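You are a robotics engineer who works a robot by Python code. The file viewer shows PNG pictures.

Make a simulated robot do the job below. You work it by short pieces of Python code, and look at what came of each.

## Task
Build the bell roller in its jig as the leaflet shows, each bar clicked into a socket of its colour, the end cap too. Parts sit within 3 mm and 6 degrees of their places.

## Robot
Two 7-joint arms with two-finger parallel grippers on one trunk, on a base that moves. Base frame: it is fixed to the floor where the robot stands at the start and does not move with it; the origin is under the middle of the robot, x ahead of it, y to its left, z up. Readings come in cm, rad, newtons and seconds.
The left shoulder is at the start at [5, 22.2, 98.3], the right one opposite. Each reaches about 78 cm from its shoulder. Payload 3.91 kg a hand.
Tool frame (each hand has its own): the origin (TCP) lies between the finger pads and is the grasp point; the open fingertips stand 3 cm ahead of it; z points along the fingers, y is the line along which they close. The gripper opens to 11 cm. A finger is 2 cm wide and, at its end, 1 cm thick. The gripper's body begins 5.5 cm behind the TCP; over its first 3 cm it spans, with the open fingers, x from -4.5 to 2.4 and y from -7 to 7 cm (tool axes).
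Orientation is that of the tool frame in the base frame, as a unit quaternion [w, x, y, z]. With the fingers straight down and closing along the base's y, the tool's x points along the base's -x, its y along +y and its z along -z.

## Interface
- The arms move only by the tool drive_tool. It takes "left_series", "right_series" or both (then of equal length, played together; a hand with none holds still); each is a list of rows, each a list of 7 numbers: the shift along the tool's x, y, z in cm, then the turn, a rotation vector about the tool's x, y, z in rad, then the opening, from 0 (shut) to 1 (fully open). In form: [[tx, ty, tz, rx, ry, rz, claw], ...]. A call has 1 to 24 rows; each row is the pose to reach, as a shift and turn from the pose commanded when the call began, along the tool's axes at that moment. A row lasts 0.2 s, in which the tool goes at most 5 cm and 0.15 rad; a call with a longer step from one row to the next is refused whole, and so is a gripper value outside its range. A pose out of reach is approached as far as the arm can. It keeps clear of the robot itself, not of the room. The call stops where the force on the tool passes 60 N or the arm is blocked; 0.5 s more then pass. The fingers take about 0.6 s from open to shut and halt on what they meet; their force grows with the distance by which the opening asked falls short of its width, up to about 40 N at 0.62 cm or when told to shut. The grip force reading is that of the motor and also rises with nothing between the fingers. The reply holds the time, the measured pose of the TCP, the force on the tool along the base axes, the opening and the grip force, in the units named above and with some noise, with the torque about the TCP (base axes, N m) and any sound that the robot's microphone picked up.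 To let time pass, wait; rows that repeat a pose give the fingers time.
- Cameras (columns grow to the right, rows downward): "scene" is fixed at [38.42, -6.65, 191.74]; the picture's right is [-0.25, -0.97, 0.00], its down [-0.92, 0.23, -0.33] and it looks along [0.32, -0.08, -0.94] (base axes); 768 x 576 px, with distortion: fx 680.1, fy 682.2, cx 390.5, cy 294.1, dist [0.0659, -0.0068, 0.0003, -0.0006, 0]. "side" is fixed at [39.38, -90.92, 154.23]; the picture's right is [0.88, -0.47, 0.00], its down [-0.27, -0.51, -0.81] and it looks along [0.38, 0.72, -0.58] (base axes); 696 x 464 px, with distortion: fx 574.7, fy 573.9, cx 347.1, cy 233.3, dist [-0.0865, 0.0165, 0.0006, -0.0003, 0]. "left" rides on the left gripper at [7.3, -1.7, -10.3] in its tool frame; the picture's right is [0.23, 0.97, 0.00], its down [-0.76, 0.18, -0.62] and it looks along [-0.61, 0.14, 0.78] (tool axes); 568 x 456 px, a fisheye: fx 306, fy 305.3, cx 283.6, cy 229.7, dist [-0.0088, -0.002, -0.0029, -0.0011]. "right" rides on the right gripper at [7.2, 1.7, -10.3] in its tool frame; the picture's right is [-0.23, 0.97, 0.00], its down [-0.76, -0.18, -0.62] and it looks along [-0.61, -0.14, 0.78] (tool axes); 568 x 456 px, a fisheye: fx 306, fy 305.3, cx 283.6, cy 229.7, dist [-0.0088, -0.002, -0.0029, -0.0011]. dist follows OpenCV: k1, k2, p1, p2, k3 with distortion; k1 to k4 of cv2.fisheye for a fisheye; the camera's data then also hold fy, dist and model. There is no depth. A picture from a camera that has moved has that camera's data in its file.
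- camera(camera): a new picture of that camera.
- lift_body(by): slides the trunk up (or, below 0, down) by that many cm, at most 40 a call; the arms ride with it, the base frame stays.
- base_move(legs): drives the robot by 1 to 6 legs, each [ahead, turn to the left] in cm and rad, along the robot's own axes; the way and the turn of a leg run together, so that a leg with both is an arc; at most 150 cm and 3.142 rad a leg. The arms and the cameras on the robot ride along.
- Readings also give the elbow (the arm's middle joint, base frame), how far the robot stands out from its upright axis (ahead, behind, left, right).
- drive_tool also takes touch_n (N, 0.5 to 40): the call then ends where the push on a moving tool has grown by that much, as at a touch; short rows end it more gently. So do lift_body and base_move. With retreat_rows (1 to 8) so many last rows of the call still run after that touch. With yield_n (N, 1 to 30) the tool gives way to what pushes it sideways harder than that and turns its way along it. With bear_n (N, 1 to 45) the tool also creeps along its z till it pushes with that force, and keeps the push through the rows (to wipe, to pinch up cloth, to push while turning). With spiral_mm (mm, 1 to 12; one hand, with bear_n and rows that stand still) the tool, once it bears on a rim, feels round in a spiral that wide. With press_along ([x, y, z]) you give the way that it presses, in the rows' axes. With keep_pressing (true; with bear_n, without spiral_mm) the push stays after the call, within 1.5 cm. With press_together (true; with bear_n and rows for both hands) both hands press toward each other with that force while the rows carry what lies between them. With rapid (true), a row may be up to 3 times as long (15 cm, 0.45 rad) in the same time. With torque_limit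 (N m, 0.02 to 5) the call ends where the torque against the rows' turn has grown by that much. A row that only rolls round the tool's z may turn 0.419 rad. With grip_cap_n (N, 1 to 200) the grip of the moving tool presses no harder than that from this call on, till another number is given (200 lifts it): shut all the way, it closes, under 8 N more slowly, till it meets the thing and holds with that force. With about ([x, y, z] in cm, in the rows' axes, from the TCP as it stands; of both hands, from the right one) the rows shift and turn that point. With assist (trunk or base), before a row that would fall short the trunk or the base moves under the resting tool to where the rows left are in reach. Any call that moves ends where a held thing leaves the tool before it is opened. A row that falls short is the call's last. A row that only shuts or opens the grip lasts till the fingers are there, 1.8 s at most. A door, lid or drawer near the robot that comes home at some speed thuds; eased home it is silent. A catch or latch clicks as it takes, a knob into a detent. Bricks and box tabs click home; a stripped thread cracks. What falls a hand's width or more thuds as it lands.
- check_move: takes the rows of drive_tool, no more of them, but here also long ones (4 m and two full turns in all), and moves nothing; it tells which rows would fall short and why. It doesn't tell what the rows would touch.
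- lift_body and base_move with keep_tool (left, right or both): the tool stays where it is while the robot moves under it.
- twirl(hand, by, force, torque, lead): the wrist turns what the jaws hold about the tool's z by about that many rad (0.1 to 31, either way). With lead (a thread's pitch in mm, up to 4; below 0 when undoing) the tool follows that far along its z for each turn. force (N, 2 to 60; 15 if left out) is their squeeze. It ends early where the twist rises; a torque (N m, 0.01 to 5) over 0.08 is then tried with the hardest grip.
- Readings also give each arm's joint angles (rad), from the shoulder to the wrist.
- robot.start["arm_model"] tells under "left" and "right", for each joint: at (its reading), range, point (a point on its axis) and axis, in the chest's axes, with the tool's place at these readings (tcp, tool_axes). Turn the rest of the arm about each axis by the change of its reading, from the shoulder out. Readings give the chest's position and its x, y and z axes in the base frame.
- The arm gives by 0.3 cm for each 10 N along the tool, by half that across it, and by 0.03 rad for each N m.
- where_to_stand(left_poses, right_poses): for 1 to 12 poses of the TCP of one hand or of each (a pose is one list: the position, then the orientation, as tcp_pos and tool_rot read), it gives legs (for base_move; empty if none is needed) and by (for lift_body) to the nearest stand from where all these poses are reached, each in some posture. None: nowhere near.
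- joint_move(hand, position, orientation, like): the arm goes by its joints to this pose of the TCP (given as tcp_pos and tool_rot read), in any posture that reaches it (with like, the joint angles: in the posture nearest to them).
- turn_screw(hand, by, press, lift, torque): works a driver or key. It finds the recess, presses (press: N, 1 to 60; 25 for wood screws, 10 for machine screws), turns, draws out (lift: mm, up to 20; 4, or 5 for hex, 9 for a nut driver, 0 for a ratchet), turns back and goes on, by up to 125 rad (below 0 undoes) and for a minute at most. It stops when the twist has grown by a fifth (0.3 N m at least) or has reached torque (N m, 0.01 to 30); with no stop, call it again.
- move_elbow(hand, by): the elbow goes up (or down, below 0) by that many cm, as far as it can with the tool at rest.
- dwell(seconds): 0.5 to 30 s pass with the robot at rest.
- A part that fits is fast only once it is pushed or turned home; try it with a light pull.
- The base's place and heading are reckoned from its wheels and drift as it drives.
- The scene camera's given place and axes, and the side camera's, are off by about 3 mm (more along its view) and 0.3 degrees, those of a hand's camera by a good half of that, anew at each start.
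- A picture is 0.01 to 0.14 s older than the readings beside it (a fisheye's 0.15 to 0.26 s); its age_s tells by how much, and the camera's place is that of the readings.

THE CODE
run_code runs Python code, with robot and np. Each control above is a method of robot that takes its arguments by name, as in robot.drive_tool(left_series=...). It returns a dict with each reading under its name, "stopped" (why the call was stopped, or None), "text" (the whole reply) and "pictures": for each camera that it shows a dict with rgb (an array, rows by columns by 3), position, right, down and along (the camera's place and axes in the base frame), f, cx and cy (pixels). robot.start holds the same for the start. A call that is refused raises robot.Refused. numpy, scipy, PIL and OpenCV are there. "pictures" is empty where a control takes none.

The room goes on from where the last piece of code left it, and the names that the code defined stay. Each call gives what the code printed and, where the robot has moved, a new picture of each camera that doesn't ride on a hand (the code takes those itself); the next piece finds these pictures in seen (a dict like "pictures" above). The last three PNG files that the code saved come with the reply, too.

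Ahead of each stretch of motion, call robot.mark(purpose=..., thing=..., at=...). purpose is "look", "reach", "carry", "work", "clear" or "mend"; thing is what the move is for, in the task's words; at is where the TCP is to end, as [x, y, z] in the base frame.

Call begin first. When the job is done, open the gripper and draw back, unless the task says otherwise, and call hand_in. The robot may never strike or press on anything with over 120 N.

Request:
begin()

```text
The code runs in /workdir/runs/start0.
t: 0.0
left_tcp_pos: [37.06, 15.93, 104.99]
left_tool_rot: [0.0, -0.001, 1.0, 0.001]
left_force: [0.7, 0.6, 0.0]
left_moment: [0.02, 0.0, 0.02]
left_gripper_width: 10.98
left_grip_force: 0.1
left_joint angles: [2.093, 0.667, -1.363, 1.7, -1.051, 2.011, -1.944]
left_elbow: [26.23, 39.03, 111.19]
right_tcp_pos: [30.26, -15.86, 105.59]
right_tool_rot: [0.0, -0.001, 1.0, 0.0]
right_force: [0.9, 0.1, 0.2]
right_moment: [-0.02, 0.0, -0.01]
right_gripper_width: 10.98
right_grip_force: 0.0
right_joint angles: [2.128, 0.733, -1.267, 1.915, -0.89, 2.011, -1.737]
right_elbow: [24.57, -40.93, 111.39]
trunk travel left (down, up): [-22.5, 25.7]
robot x, y, heading: [0.03, 0.06, -0.004]
stands out: [41.6, 29.3, 45.8, 47.3]
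chest position: [-0.02, 0.04, 98.23]
chest axes: [[1.0, 0.0, 0.0], [0.0, 1.0, 0.0], [0.0, 0.0, 1.0]]
at 0 s; pictures: scene, side
```

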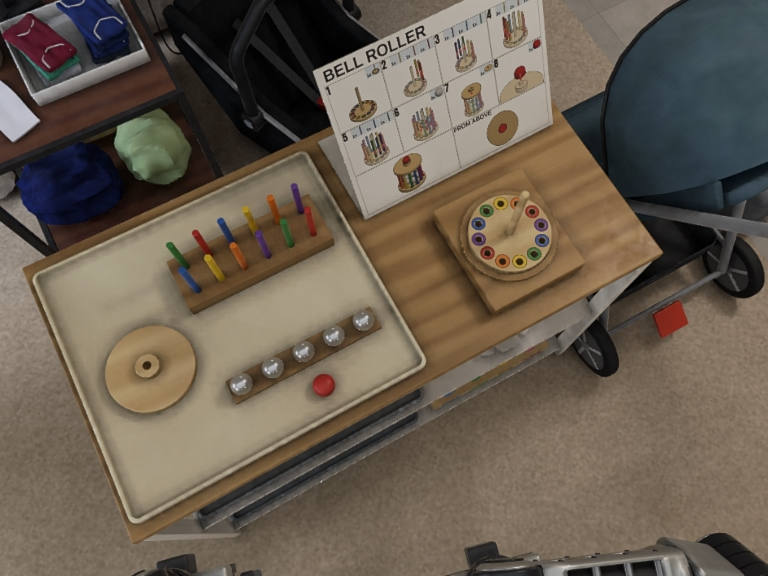

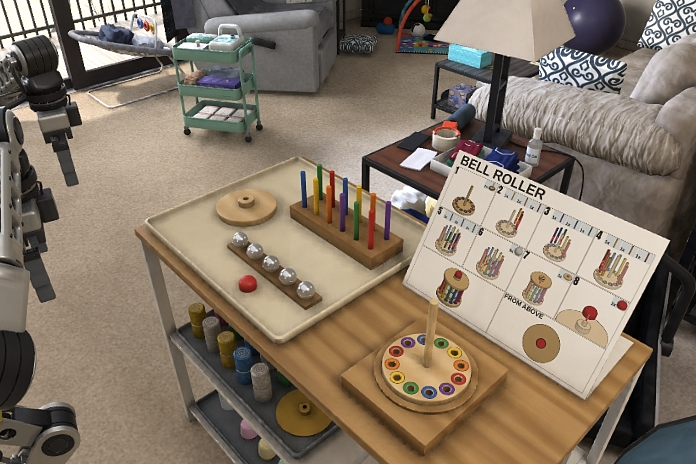

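```python
import numpy as np, cv2
from PIL import Image
print(robot.start.keys())
P=robot.start['pictures']
for k,v in P.items():
    print(k,{a:(b if a!='rgb' else b.shape) for a,b in v.items()})
print(robot.start['arm_model'])
def crop(p,box,s,name):
    im=Image.fromarray(p['rgb'].astype(np.uint8)).crop(box)
    im=im.resize((int(im.width*s),int(im.height*s)),Image.LANCZOS); im.save(name)
crop(P['scene'],(300,0,570,230),5,'a.png')
crop(P['side'],(395,140,680,410),5,'b.png')
```

```text
dict_keys(['stopped', 'text', 't', 'left_tcp_pos', 'left_tool_rot', 'left_force', 'left_moment', 'left_gripper_width', 'left_grip_force', 'left_joint angles', 'left_elbow', 'right_tcp_pos', 'right_tool_rot', 'right_force', 'right_moment', 'right_gripper_width', 'right_grip_force', 'right_joint angles', 'right_elbow', 'trunk travel left (down, up)', 'robot x, y, heading', 'stands out', 'chest position', 'chest axes', 'pictures', 'arm_model'])
scene {'position': array([ 38.42,  -6.65, 191.74]), 'right': array([-0.2475, -0.9689,  0.    ]), 'down': array([-0.9154,  0.2338, -0.3276]), 'along': array([ 0.3174, -0.0811, -0.9448]), 'f': 680.1, 'cx': 390.5, 'cy': 294.1, 'fy': 682.2, 'dist': array([ 0.0659, -0.0068,  0.0003, -0.0006,  0.    ]), 'model': 'radial', 'age_s': 0.062, 'rgb': (576, 768, 3)}
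right {'position': array([ 23.02, -14.11, 116.02]), 'right': array([0.2261, 0.9741, 0.001 ]), 'down': array([ 0.7625, -0.1776,  0.6222]), 'along': array([ 0.6062, -0.1401, -0.7829]), 'f': 306.0, 'cx': 283.6, 'cy': 229.7, 'fy': 305.3, 'dist': array([-0.0088, -0.002 , -0.0029, -0.0011]), 'model': 'fisheye', 'age_s': 0.183, 'rgb': (456, 568, 3)}
left {'position': array([ 29.62,  14.1 , 115.53]), 'right': array([-2.293e-01,  9.733e-01,  6.000e-04]), 'down': array([0.76  , 0.1787, 0.6249]), 'along': array([ 0.6081,  0.1438, -0.7808]), 'f': 306.0, 'cx': 283.6, 'cy': 229.7, 'fy': 305.3, 'dist': array([-0.0088, -0.002 , -0.0029, -0.0011]), 'model': 'fisheye', 'age_s': 0.168, 'rgb': (456, 568, 3)}
side {'position': array([ 39.38, -90.92, 154.23]), 'right': array([ 0.8821, -0.4711,  0.    ]), 'down': array([-0.2739, -0.5129, -0.8136]), 'along': array([ 0.3833,  0.7177, -0.5814]), 'f': 574.7, 'cx': 347.1, 'cy': 233.3, 'fy': 573.9, 'dist': array([-0.0865,  0.0165,  0.0006, -0.0003,  0.    ]), 'model': 'radial', 'age_s': 0.053, 'rgb': (464, 696, 3)}
{'left': {'at': [2.0923, 0.66741, -1.36328, 1.7003, -1.05051, 2.00992, -1.94412], 'range': [[-1.15192, 2.96706], [-0.40143, 2.56563], [-2.56563, 2.56563], [0.03491, 2.51327], [-2.86234, 2.86234], [-2.00713, 2.00713], [-3.00197, 3.00197]], 'point': [[5.0, 15.78, 0.0], [5.0, 22.22, 0.0], [11.08, 27.75, 3.49], [26.11, 39.11, 12.61], [30.62, 32.37, 17.43], [37.1, 15.88, 25.77], [37.11, 15.88, 20.27]], 'axis': [[0.0, -1.0, 0.0], [-0.4982, 0.0, 0.867], [-0.681, -0.6189, -0.3913], [0.5981, -0.1618, -0.7849], [-0.331, 0.8421, -0.4258], [0.9306, 0.366, 0.0004], [-0.0006, 0.0005, 1.0]], 'slides': [False, False, False, False, False, False, False], 'tcp': [37.12, 15.87, 6.77], 'tool_axes': [[-1.0, -0.0013, -0.0006], [-0.0013, 1.0, -0.0005], [0.0006,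 -0.0005, -1.0]]}, 'right': {'at': [2.12791, 0.73339, -1.26624, 1.91445, -0.89029, 2.00992, -1.7359], 'range': [[-1.15192, 2.96706], [-0.40143, 2.56563], [-2.56563, 2.56563], [0.03491, 2.51327], [-2.86234, 2.86234], [-2.00713, 2.00713], [-3.00197, 3.00197]], 'point': [[5.0, -15.78, 0.0], [5.0, -22.22, 0.0], [10.63, -28.2, 3.51], [24.53, -40.73, 12.87], [27.35, -33.28, 17.93], [30.26, -15.8, 26.26], [30.26, -15.8, 20.76]], 'axis': [[0.0, -1.0, 0.0], [0.5287, 0.0, -0.8488], [0.6306, -0.6694, 0.3928], [-0.6748, -0.2228, 0.7036], [0.1486, 0.8928, 0.4252], [-0.9864, 0.1641, 0.0002], [-0.0002, 0.0001, -1.0]], 'slides': [False, False, False, False, False, False, False], 'tcp': [30.26, -15.8, 7.26], 'tool_axes': [[-1.0, -0.0003, 0.0002], [-0.0003, 1.0, 0.0001], [-0.0002, 0.0001, -1.0]]}}
at 0 s; pictures: a.png, b.png
```

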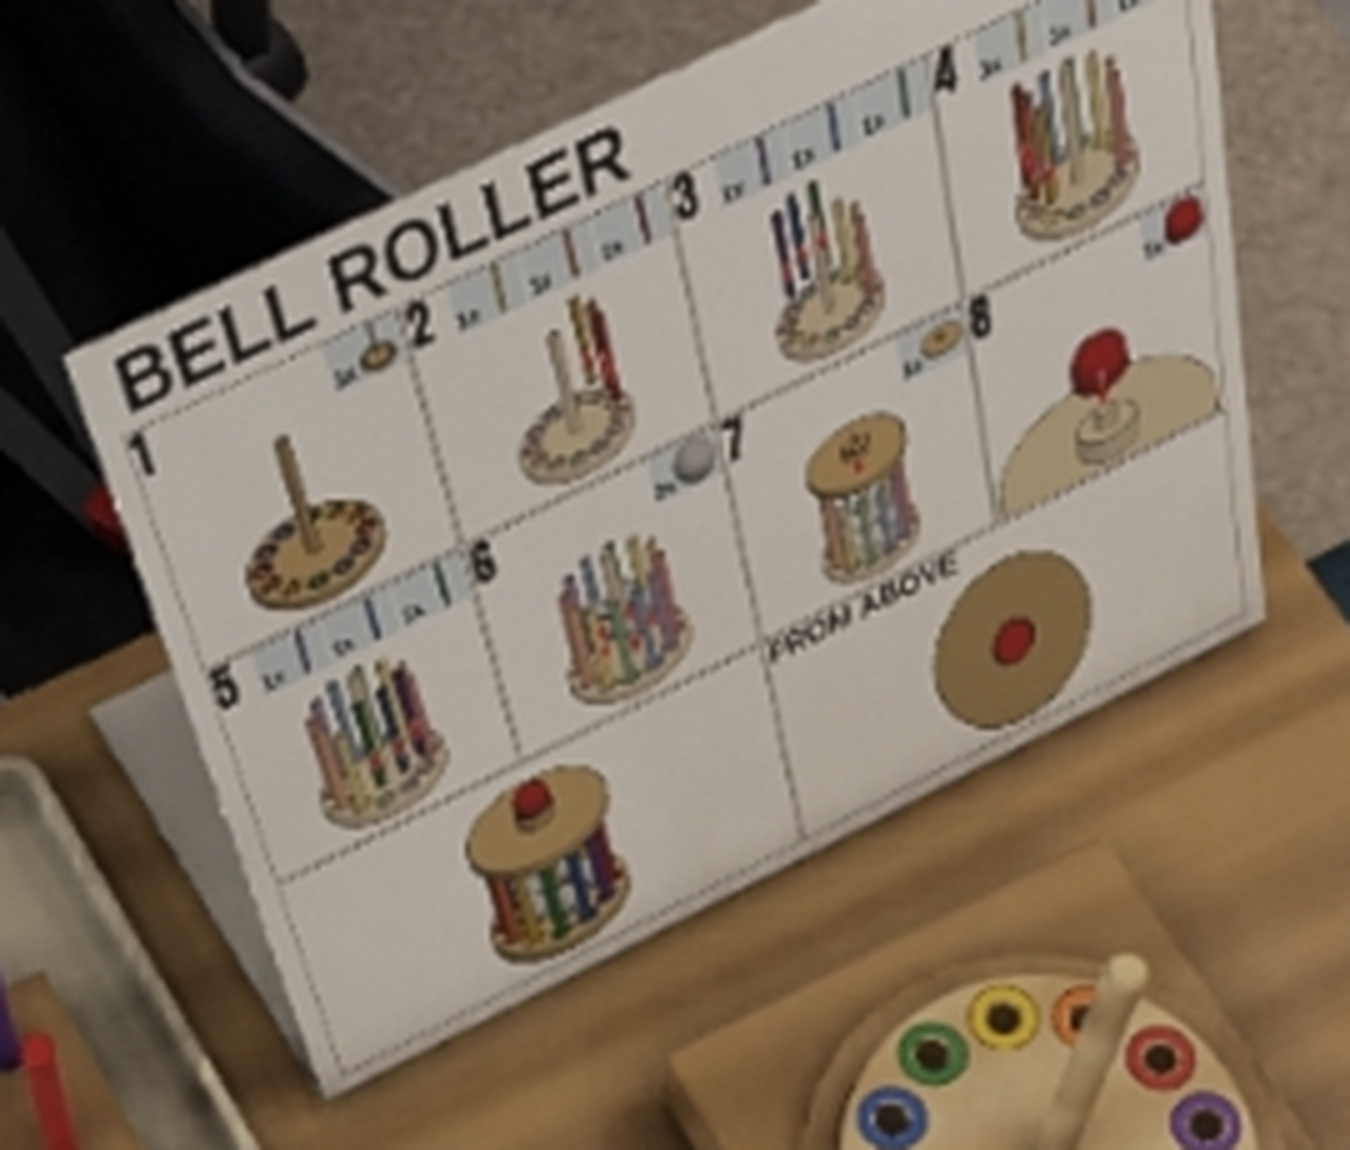

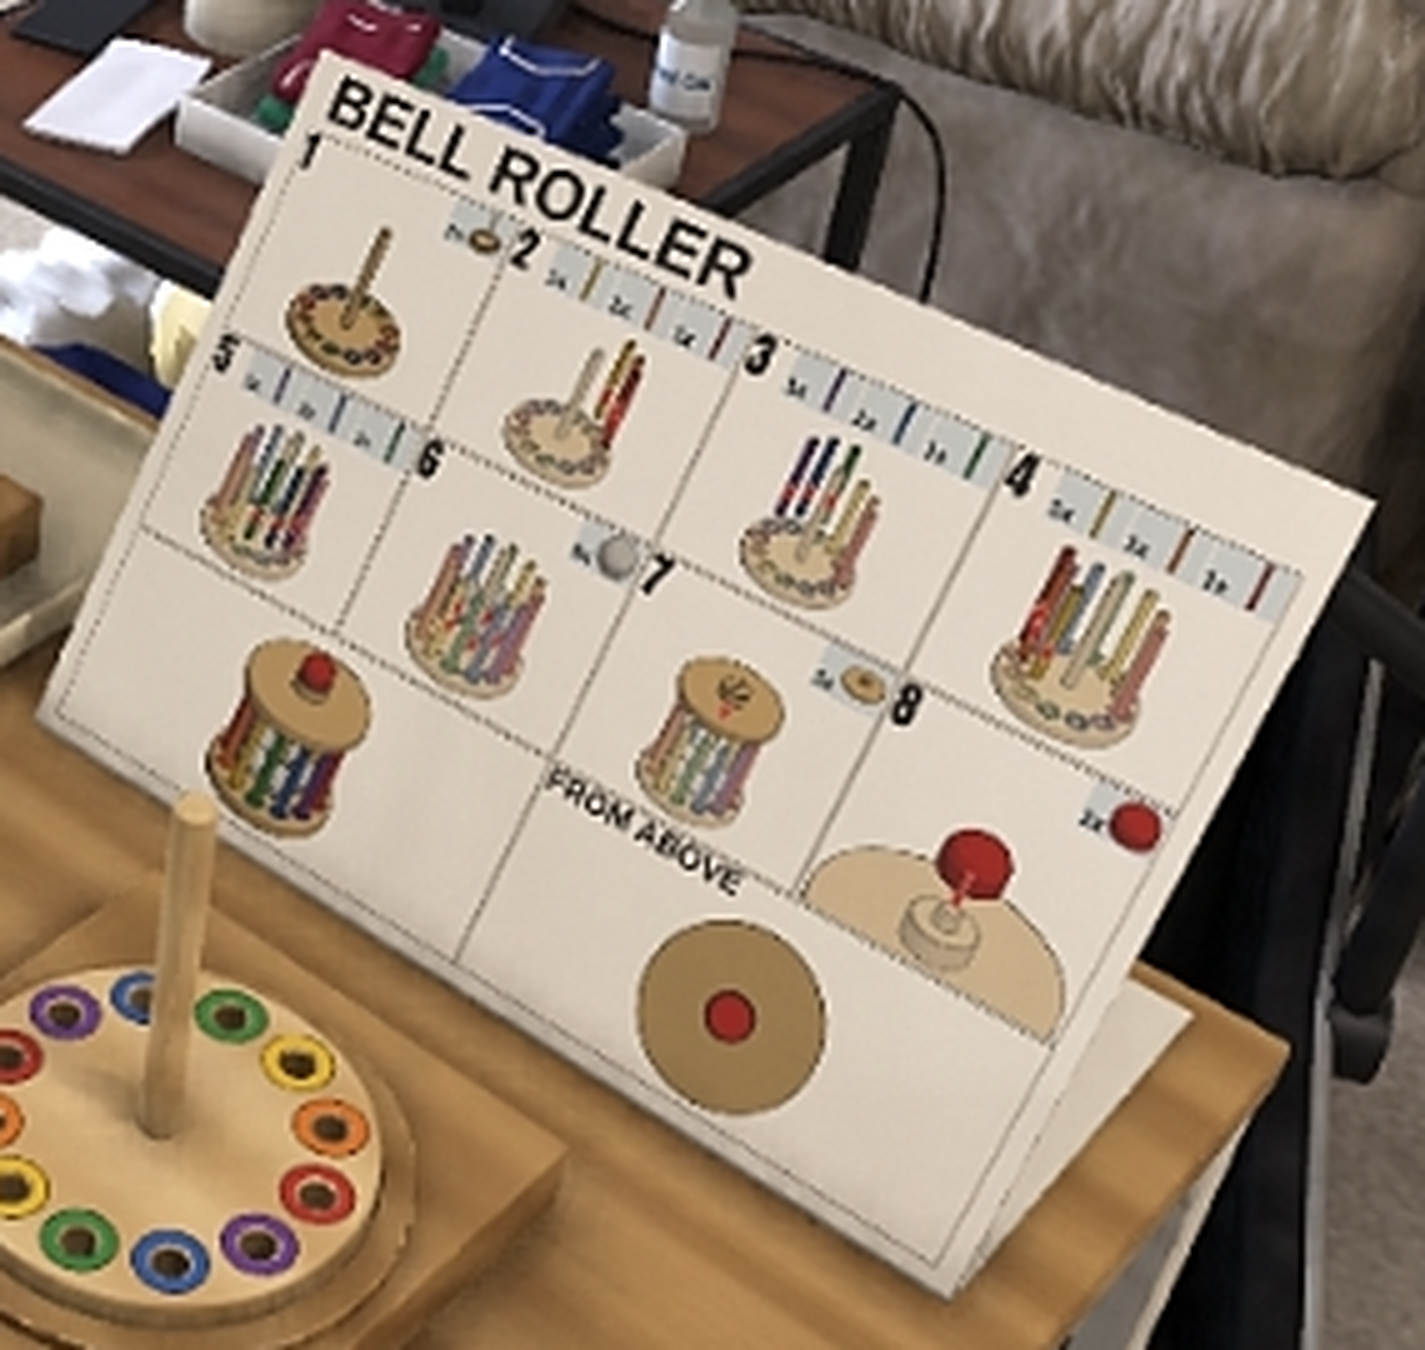

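```python
def avg(cam,n=8):
    L=[]
    for i in range(n):
        r=robot.camera(camera=cam); p=r['pictures'][cam]; L.append(p['rgb'].astype(float))
    p=dict(p); p['rgb']=np.mean(L,0); return p
SC=avg('scene',12); SD=avg('side',12)
def crop(p,box,s,name=None,interp=Image.BICUBIC):
    im=Image.fromarray(np.clip(p['rgb'],0,255).astype(np.uint8)).crop(box)
    im=im.resize((int(im.width*s),int(im.height*s)),interp)
    if name: im.save(name)
    return im
crop(SC,(400,70,470,150),14,'a.png')
crop(SD,(465,230,545,290),16,'b.png')
LH=avg('left',4);RH=avg('right',4)
Image.fromarray(np.hstack([LH['rgb'],RH['rgb']]).astype(np.uint8)).save('c.png')
```

```text
at 0 s; pictures: a.png, b.png, c.png
```

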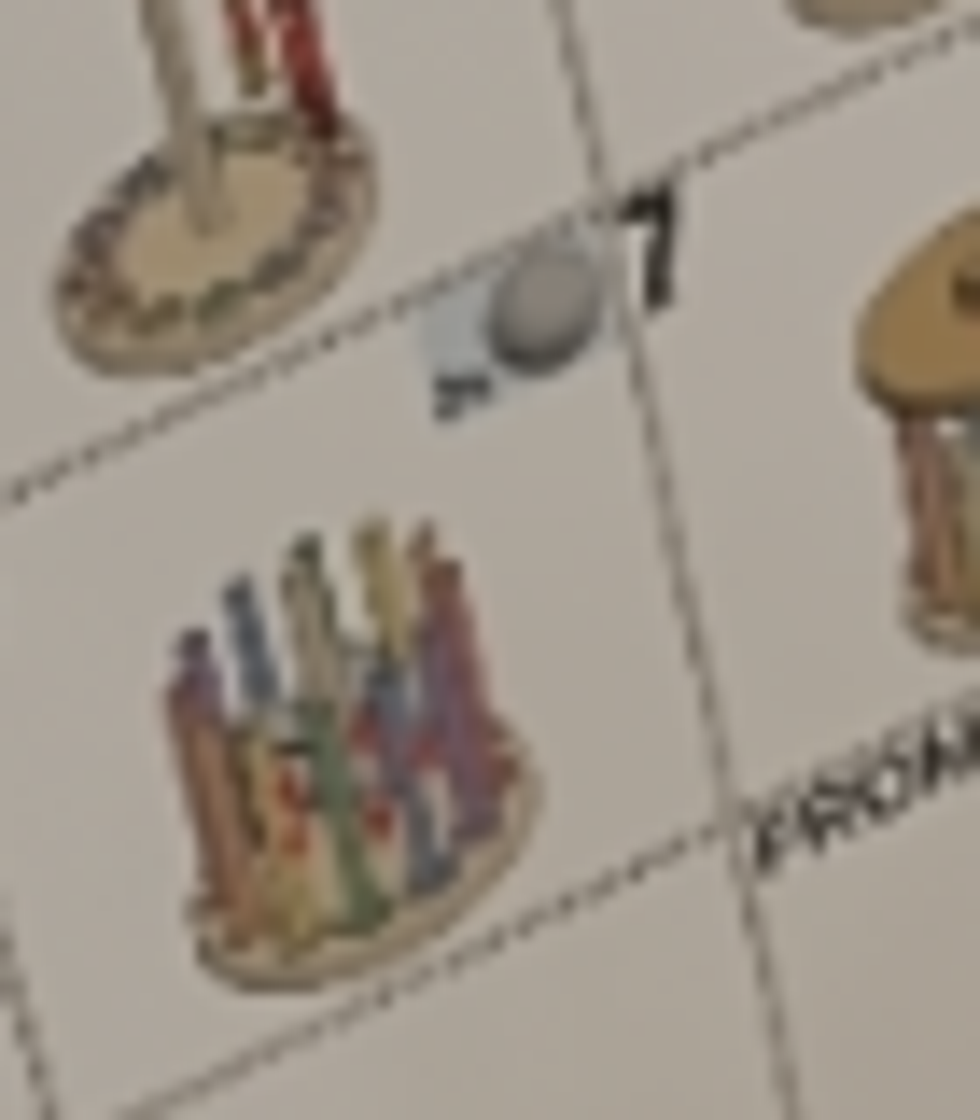

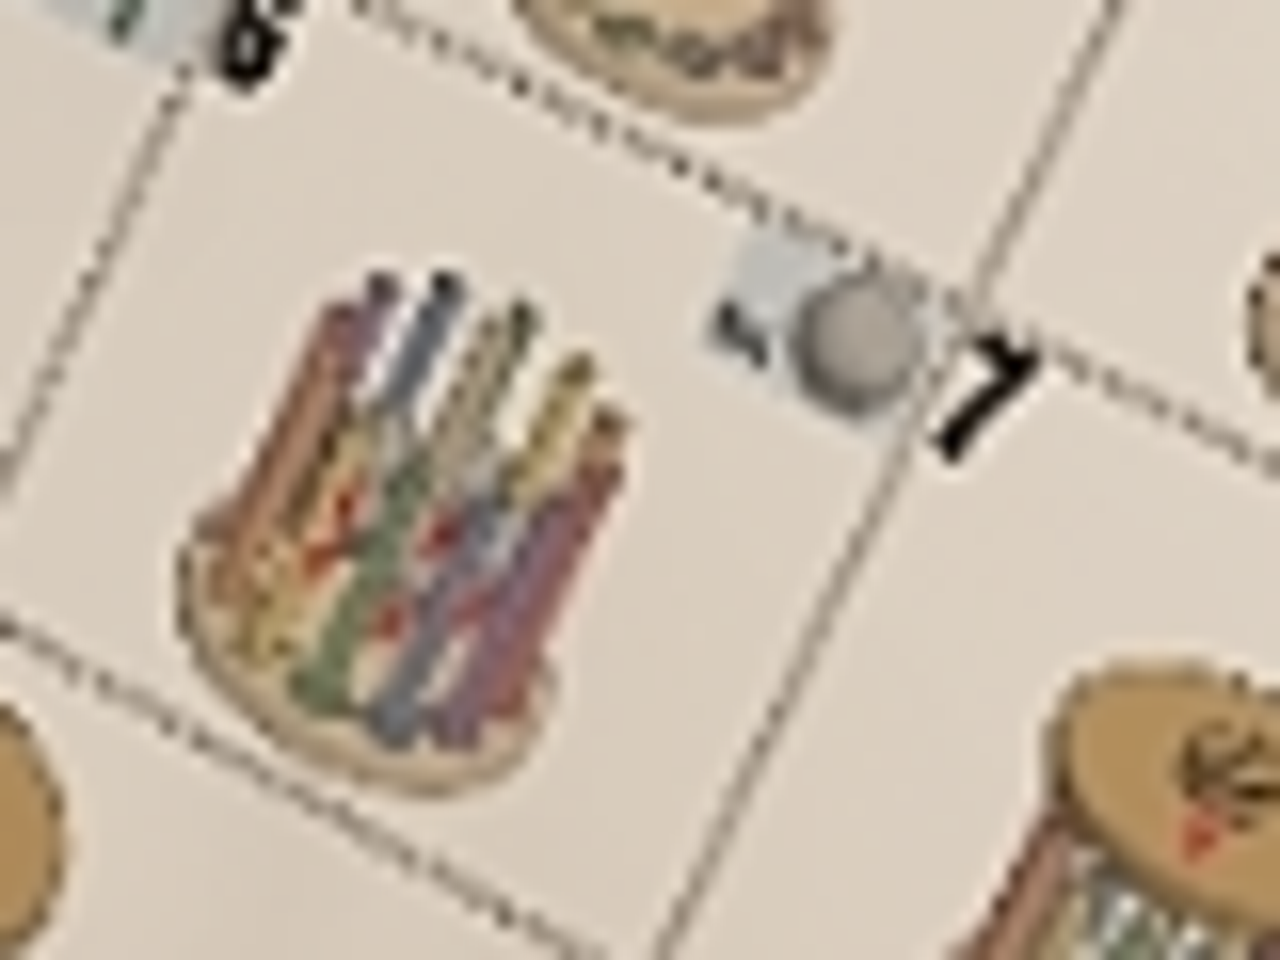

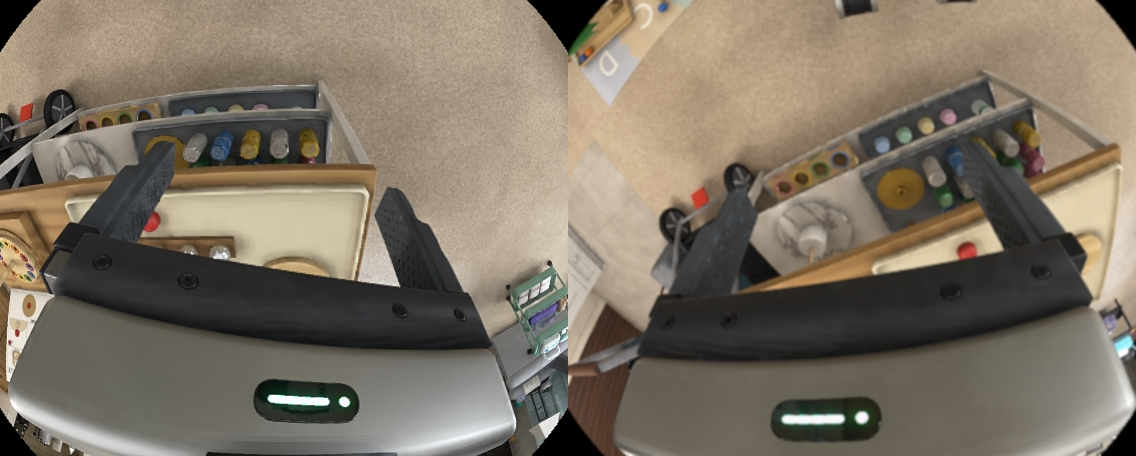

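```python
from scipy.spatial.transform import Rotation as Rot
from scipy.optimize import least_squares
def camR(p): return np.array([p['right'],p['down'],p['along']])
def proj(p,X):
    X=np.atleast_2d(np.asarray(X,float)); c=(X-p['position'])@camR(p).T
    d=p['dist']
    if p['model']=='fisheye':
        r=np.hypot(c[:,0],c[:,1]); th=np.arctan2(r,c[:,2])
        td=th*(1+d[0]*th**2+d[1]*th**4+d[2]*th**6+d[3]*th**8)
        s=td/np.maximum(r,1e-9); x=c[:,0]*s; y=c[:,1]*s
    else:
        a=c[:,0]/c[:,2]; b=c[:,1]/c[:,2]; r2=a*a+b*b
        k=1+d[0]*r2+d[1]*r2**2+d[4]*r2**3
        x=a*k+2*d[2]*a*b+d[3]*(r2+2*a*a); y=b*k+d[2]*(r2+2*b*b)+2*d[3]*a*b
    return np.stack([p['f']*x+p['cx'],p['fy']*y+p['cy']],1)
def ray(p,uv):
    uv=np.atleast_2d(np.asarray(uv,float)); d=p['dist']
    x=(uv[:,0]-p['cx'])/p['f']; y=(uv[:,1]-p['cy'])/p['fy']
    if p['model']=='fisheye':
        td=np.hypot(x,y); th=td.copy()
        for _ in range(20): th=td/(1+d[0]*th**2+d[1]*th**4+d[2]*th**6+d[3]*th**8)
        s=np.sin(th)/np.maximum(td,1e-9); v=np.stack([x*s,y*s,np.cos(th)],1)
    else:
        a,b=x.copy(),y.copy()
        for _ in range(20):
            r2=a*a+b*b; k=1+d[0]*r2+d[1]*r2**2+d[4]*r2**3
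            a,b=(x-2*d[2]*a*b-d[3]*(r2+2*a*a))/k,(y-d[2]*(r2+2*b*b)-2*d[3]*a*b)/k
        v=np.stack([a,b,np.ones_like(a)],1); v/=np.linalg.norm(v,axis=1)[:,None]
    return v@camR(p)
def onz(p,uv,z):
    v=ray(p,uv); t=(z-p['position'][2])/v[:,2]; return (p['position']+v*t[:,None]).squeeze()
def tri(*obs):
    A=np.zeros((3,3)); b=np.zeros(3)
    for p,uv in obs:
        v=ray(p,uv)[0]; M=np.eye(3)-np.outer(v,v); A+=M; b+=M@p['position']
    X=np.linalg.solve(A,b)
    return X,[np.round(proj(p,X)[0]-uv,2) for p,uv in obs]
from PIL import ImageDraw
def gcrop(p,box,s,name=None,step=10,pts=None,grid=True):
    im=crop(p,box,s); d=ImageDraw.Draw(im)
    if grid:
      for u in range((box[0]//step+1)*step,box[2],step):
        x=(u+.5-box[0])*s; d.line([(x,0),(x,8)],fill=(0,255,255)); d.text((x+2,8),str(u),fill=(0,255,255))
      for v in range((box[1]//step+1)*step,box[3],step):
        y=(v+.5-box[1])*s; d.line([(0,y),(8,y)],fill=(0,255,255)); d.text((10,y-4),str(v),fill=(0,255,255))
    if pts is not None:
        for u,v in pts:
            x=(u+.5-box[0])*s; y=(v+.5-box[1])*s; d.ellipse([x-1.5,y-1.5,x+1.5,y+1.5],fill=(0,255,255))
    if name: im.save(name)
    return im
gcrop(SC,(430,165,590,320),8,'a.png'); gcrop(SD,(335,290,515,460),7,'b.png')
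```

```text
at 0 s; pictures: a.png, b.png
```

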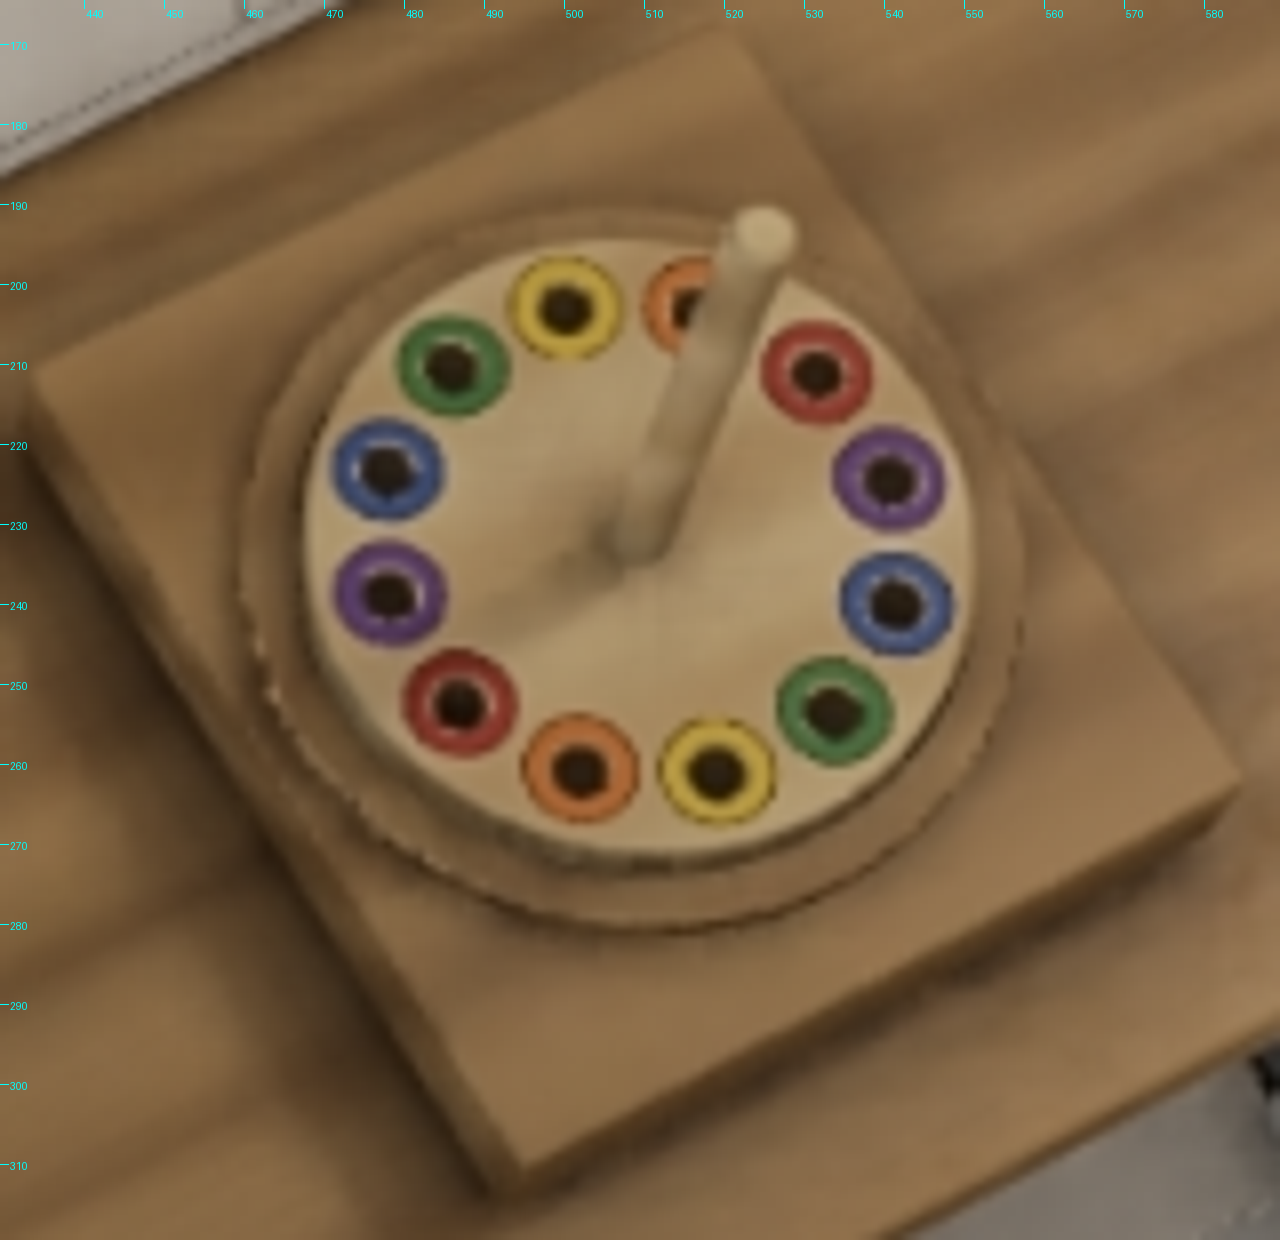

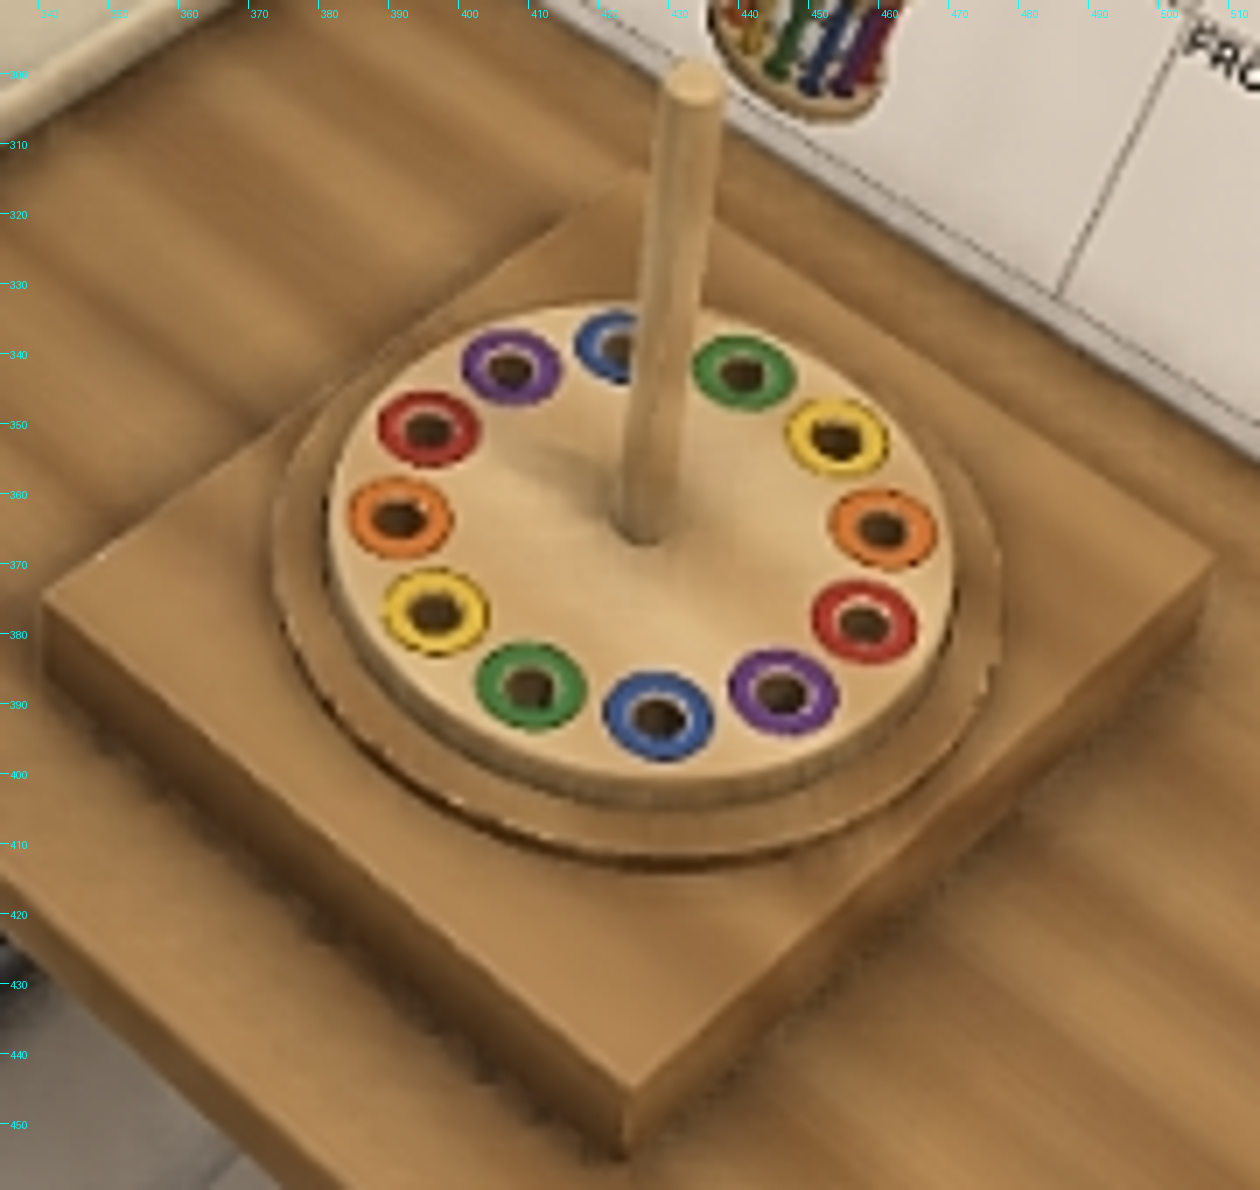

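```python
gcrop(SC,(155,175,345,320),7,'a.png'); gcrop(SD,(280,155,410,275),10,'b.png'); 
im1=gcrop(SC,(95,300,395,420),5); im2=gcrop(SD,(205,180,335,320),6)
W=Image.new('RGB',(1500,1440)); W.paste(im1,(0,0)); W.paste(im2,(0,600)); W.save('c.png')
```

```text
at 0 s; pictures: a.png, b.png, c.png
```

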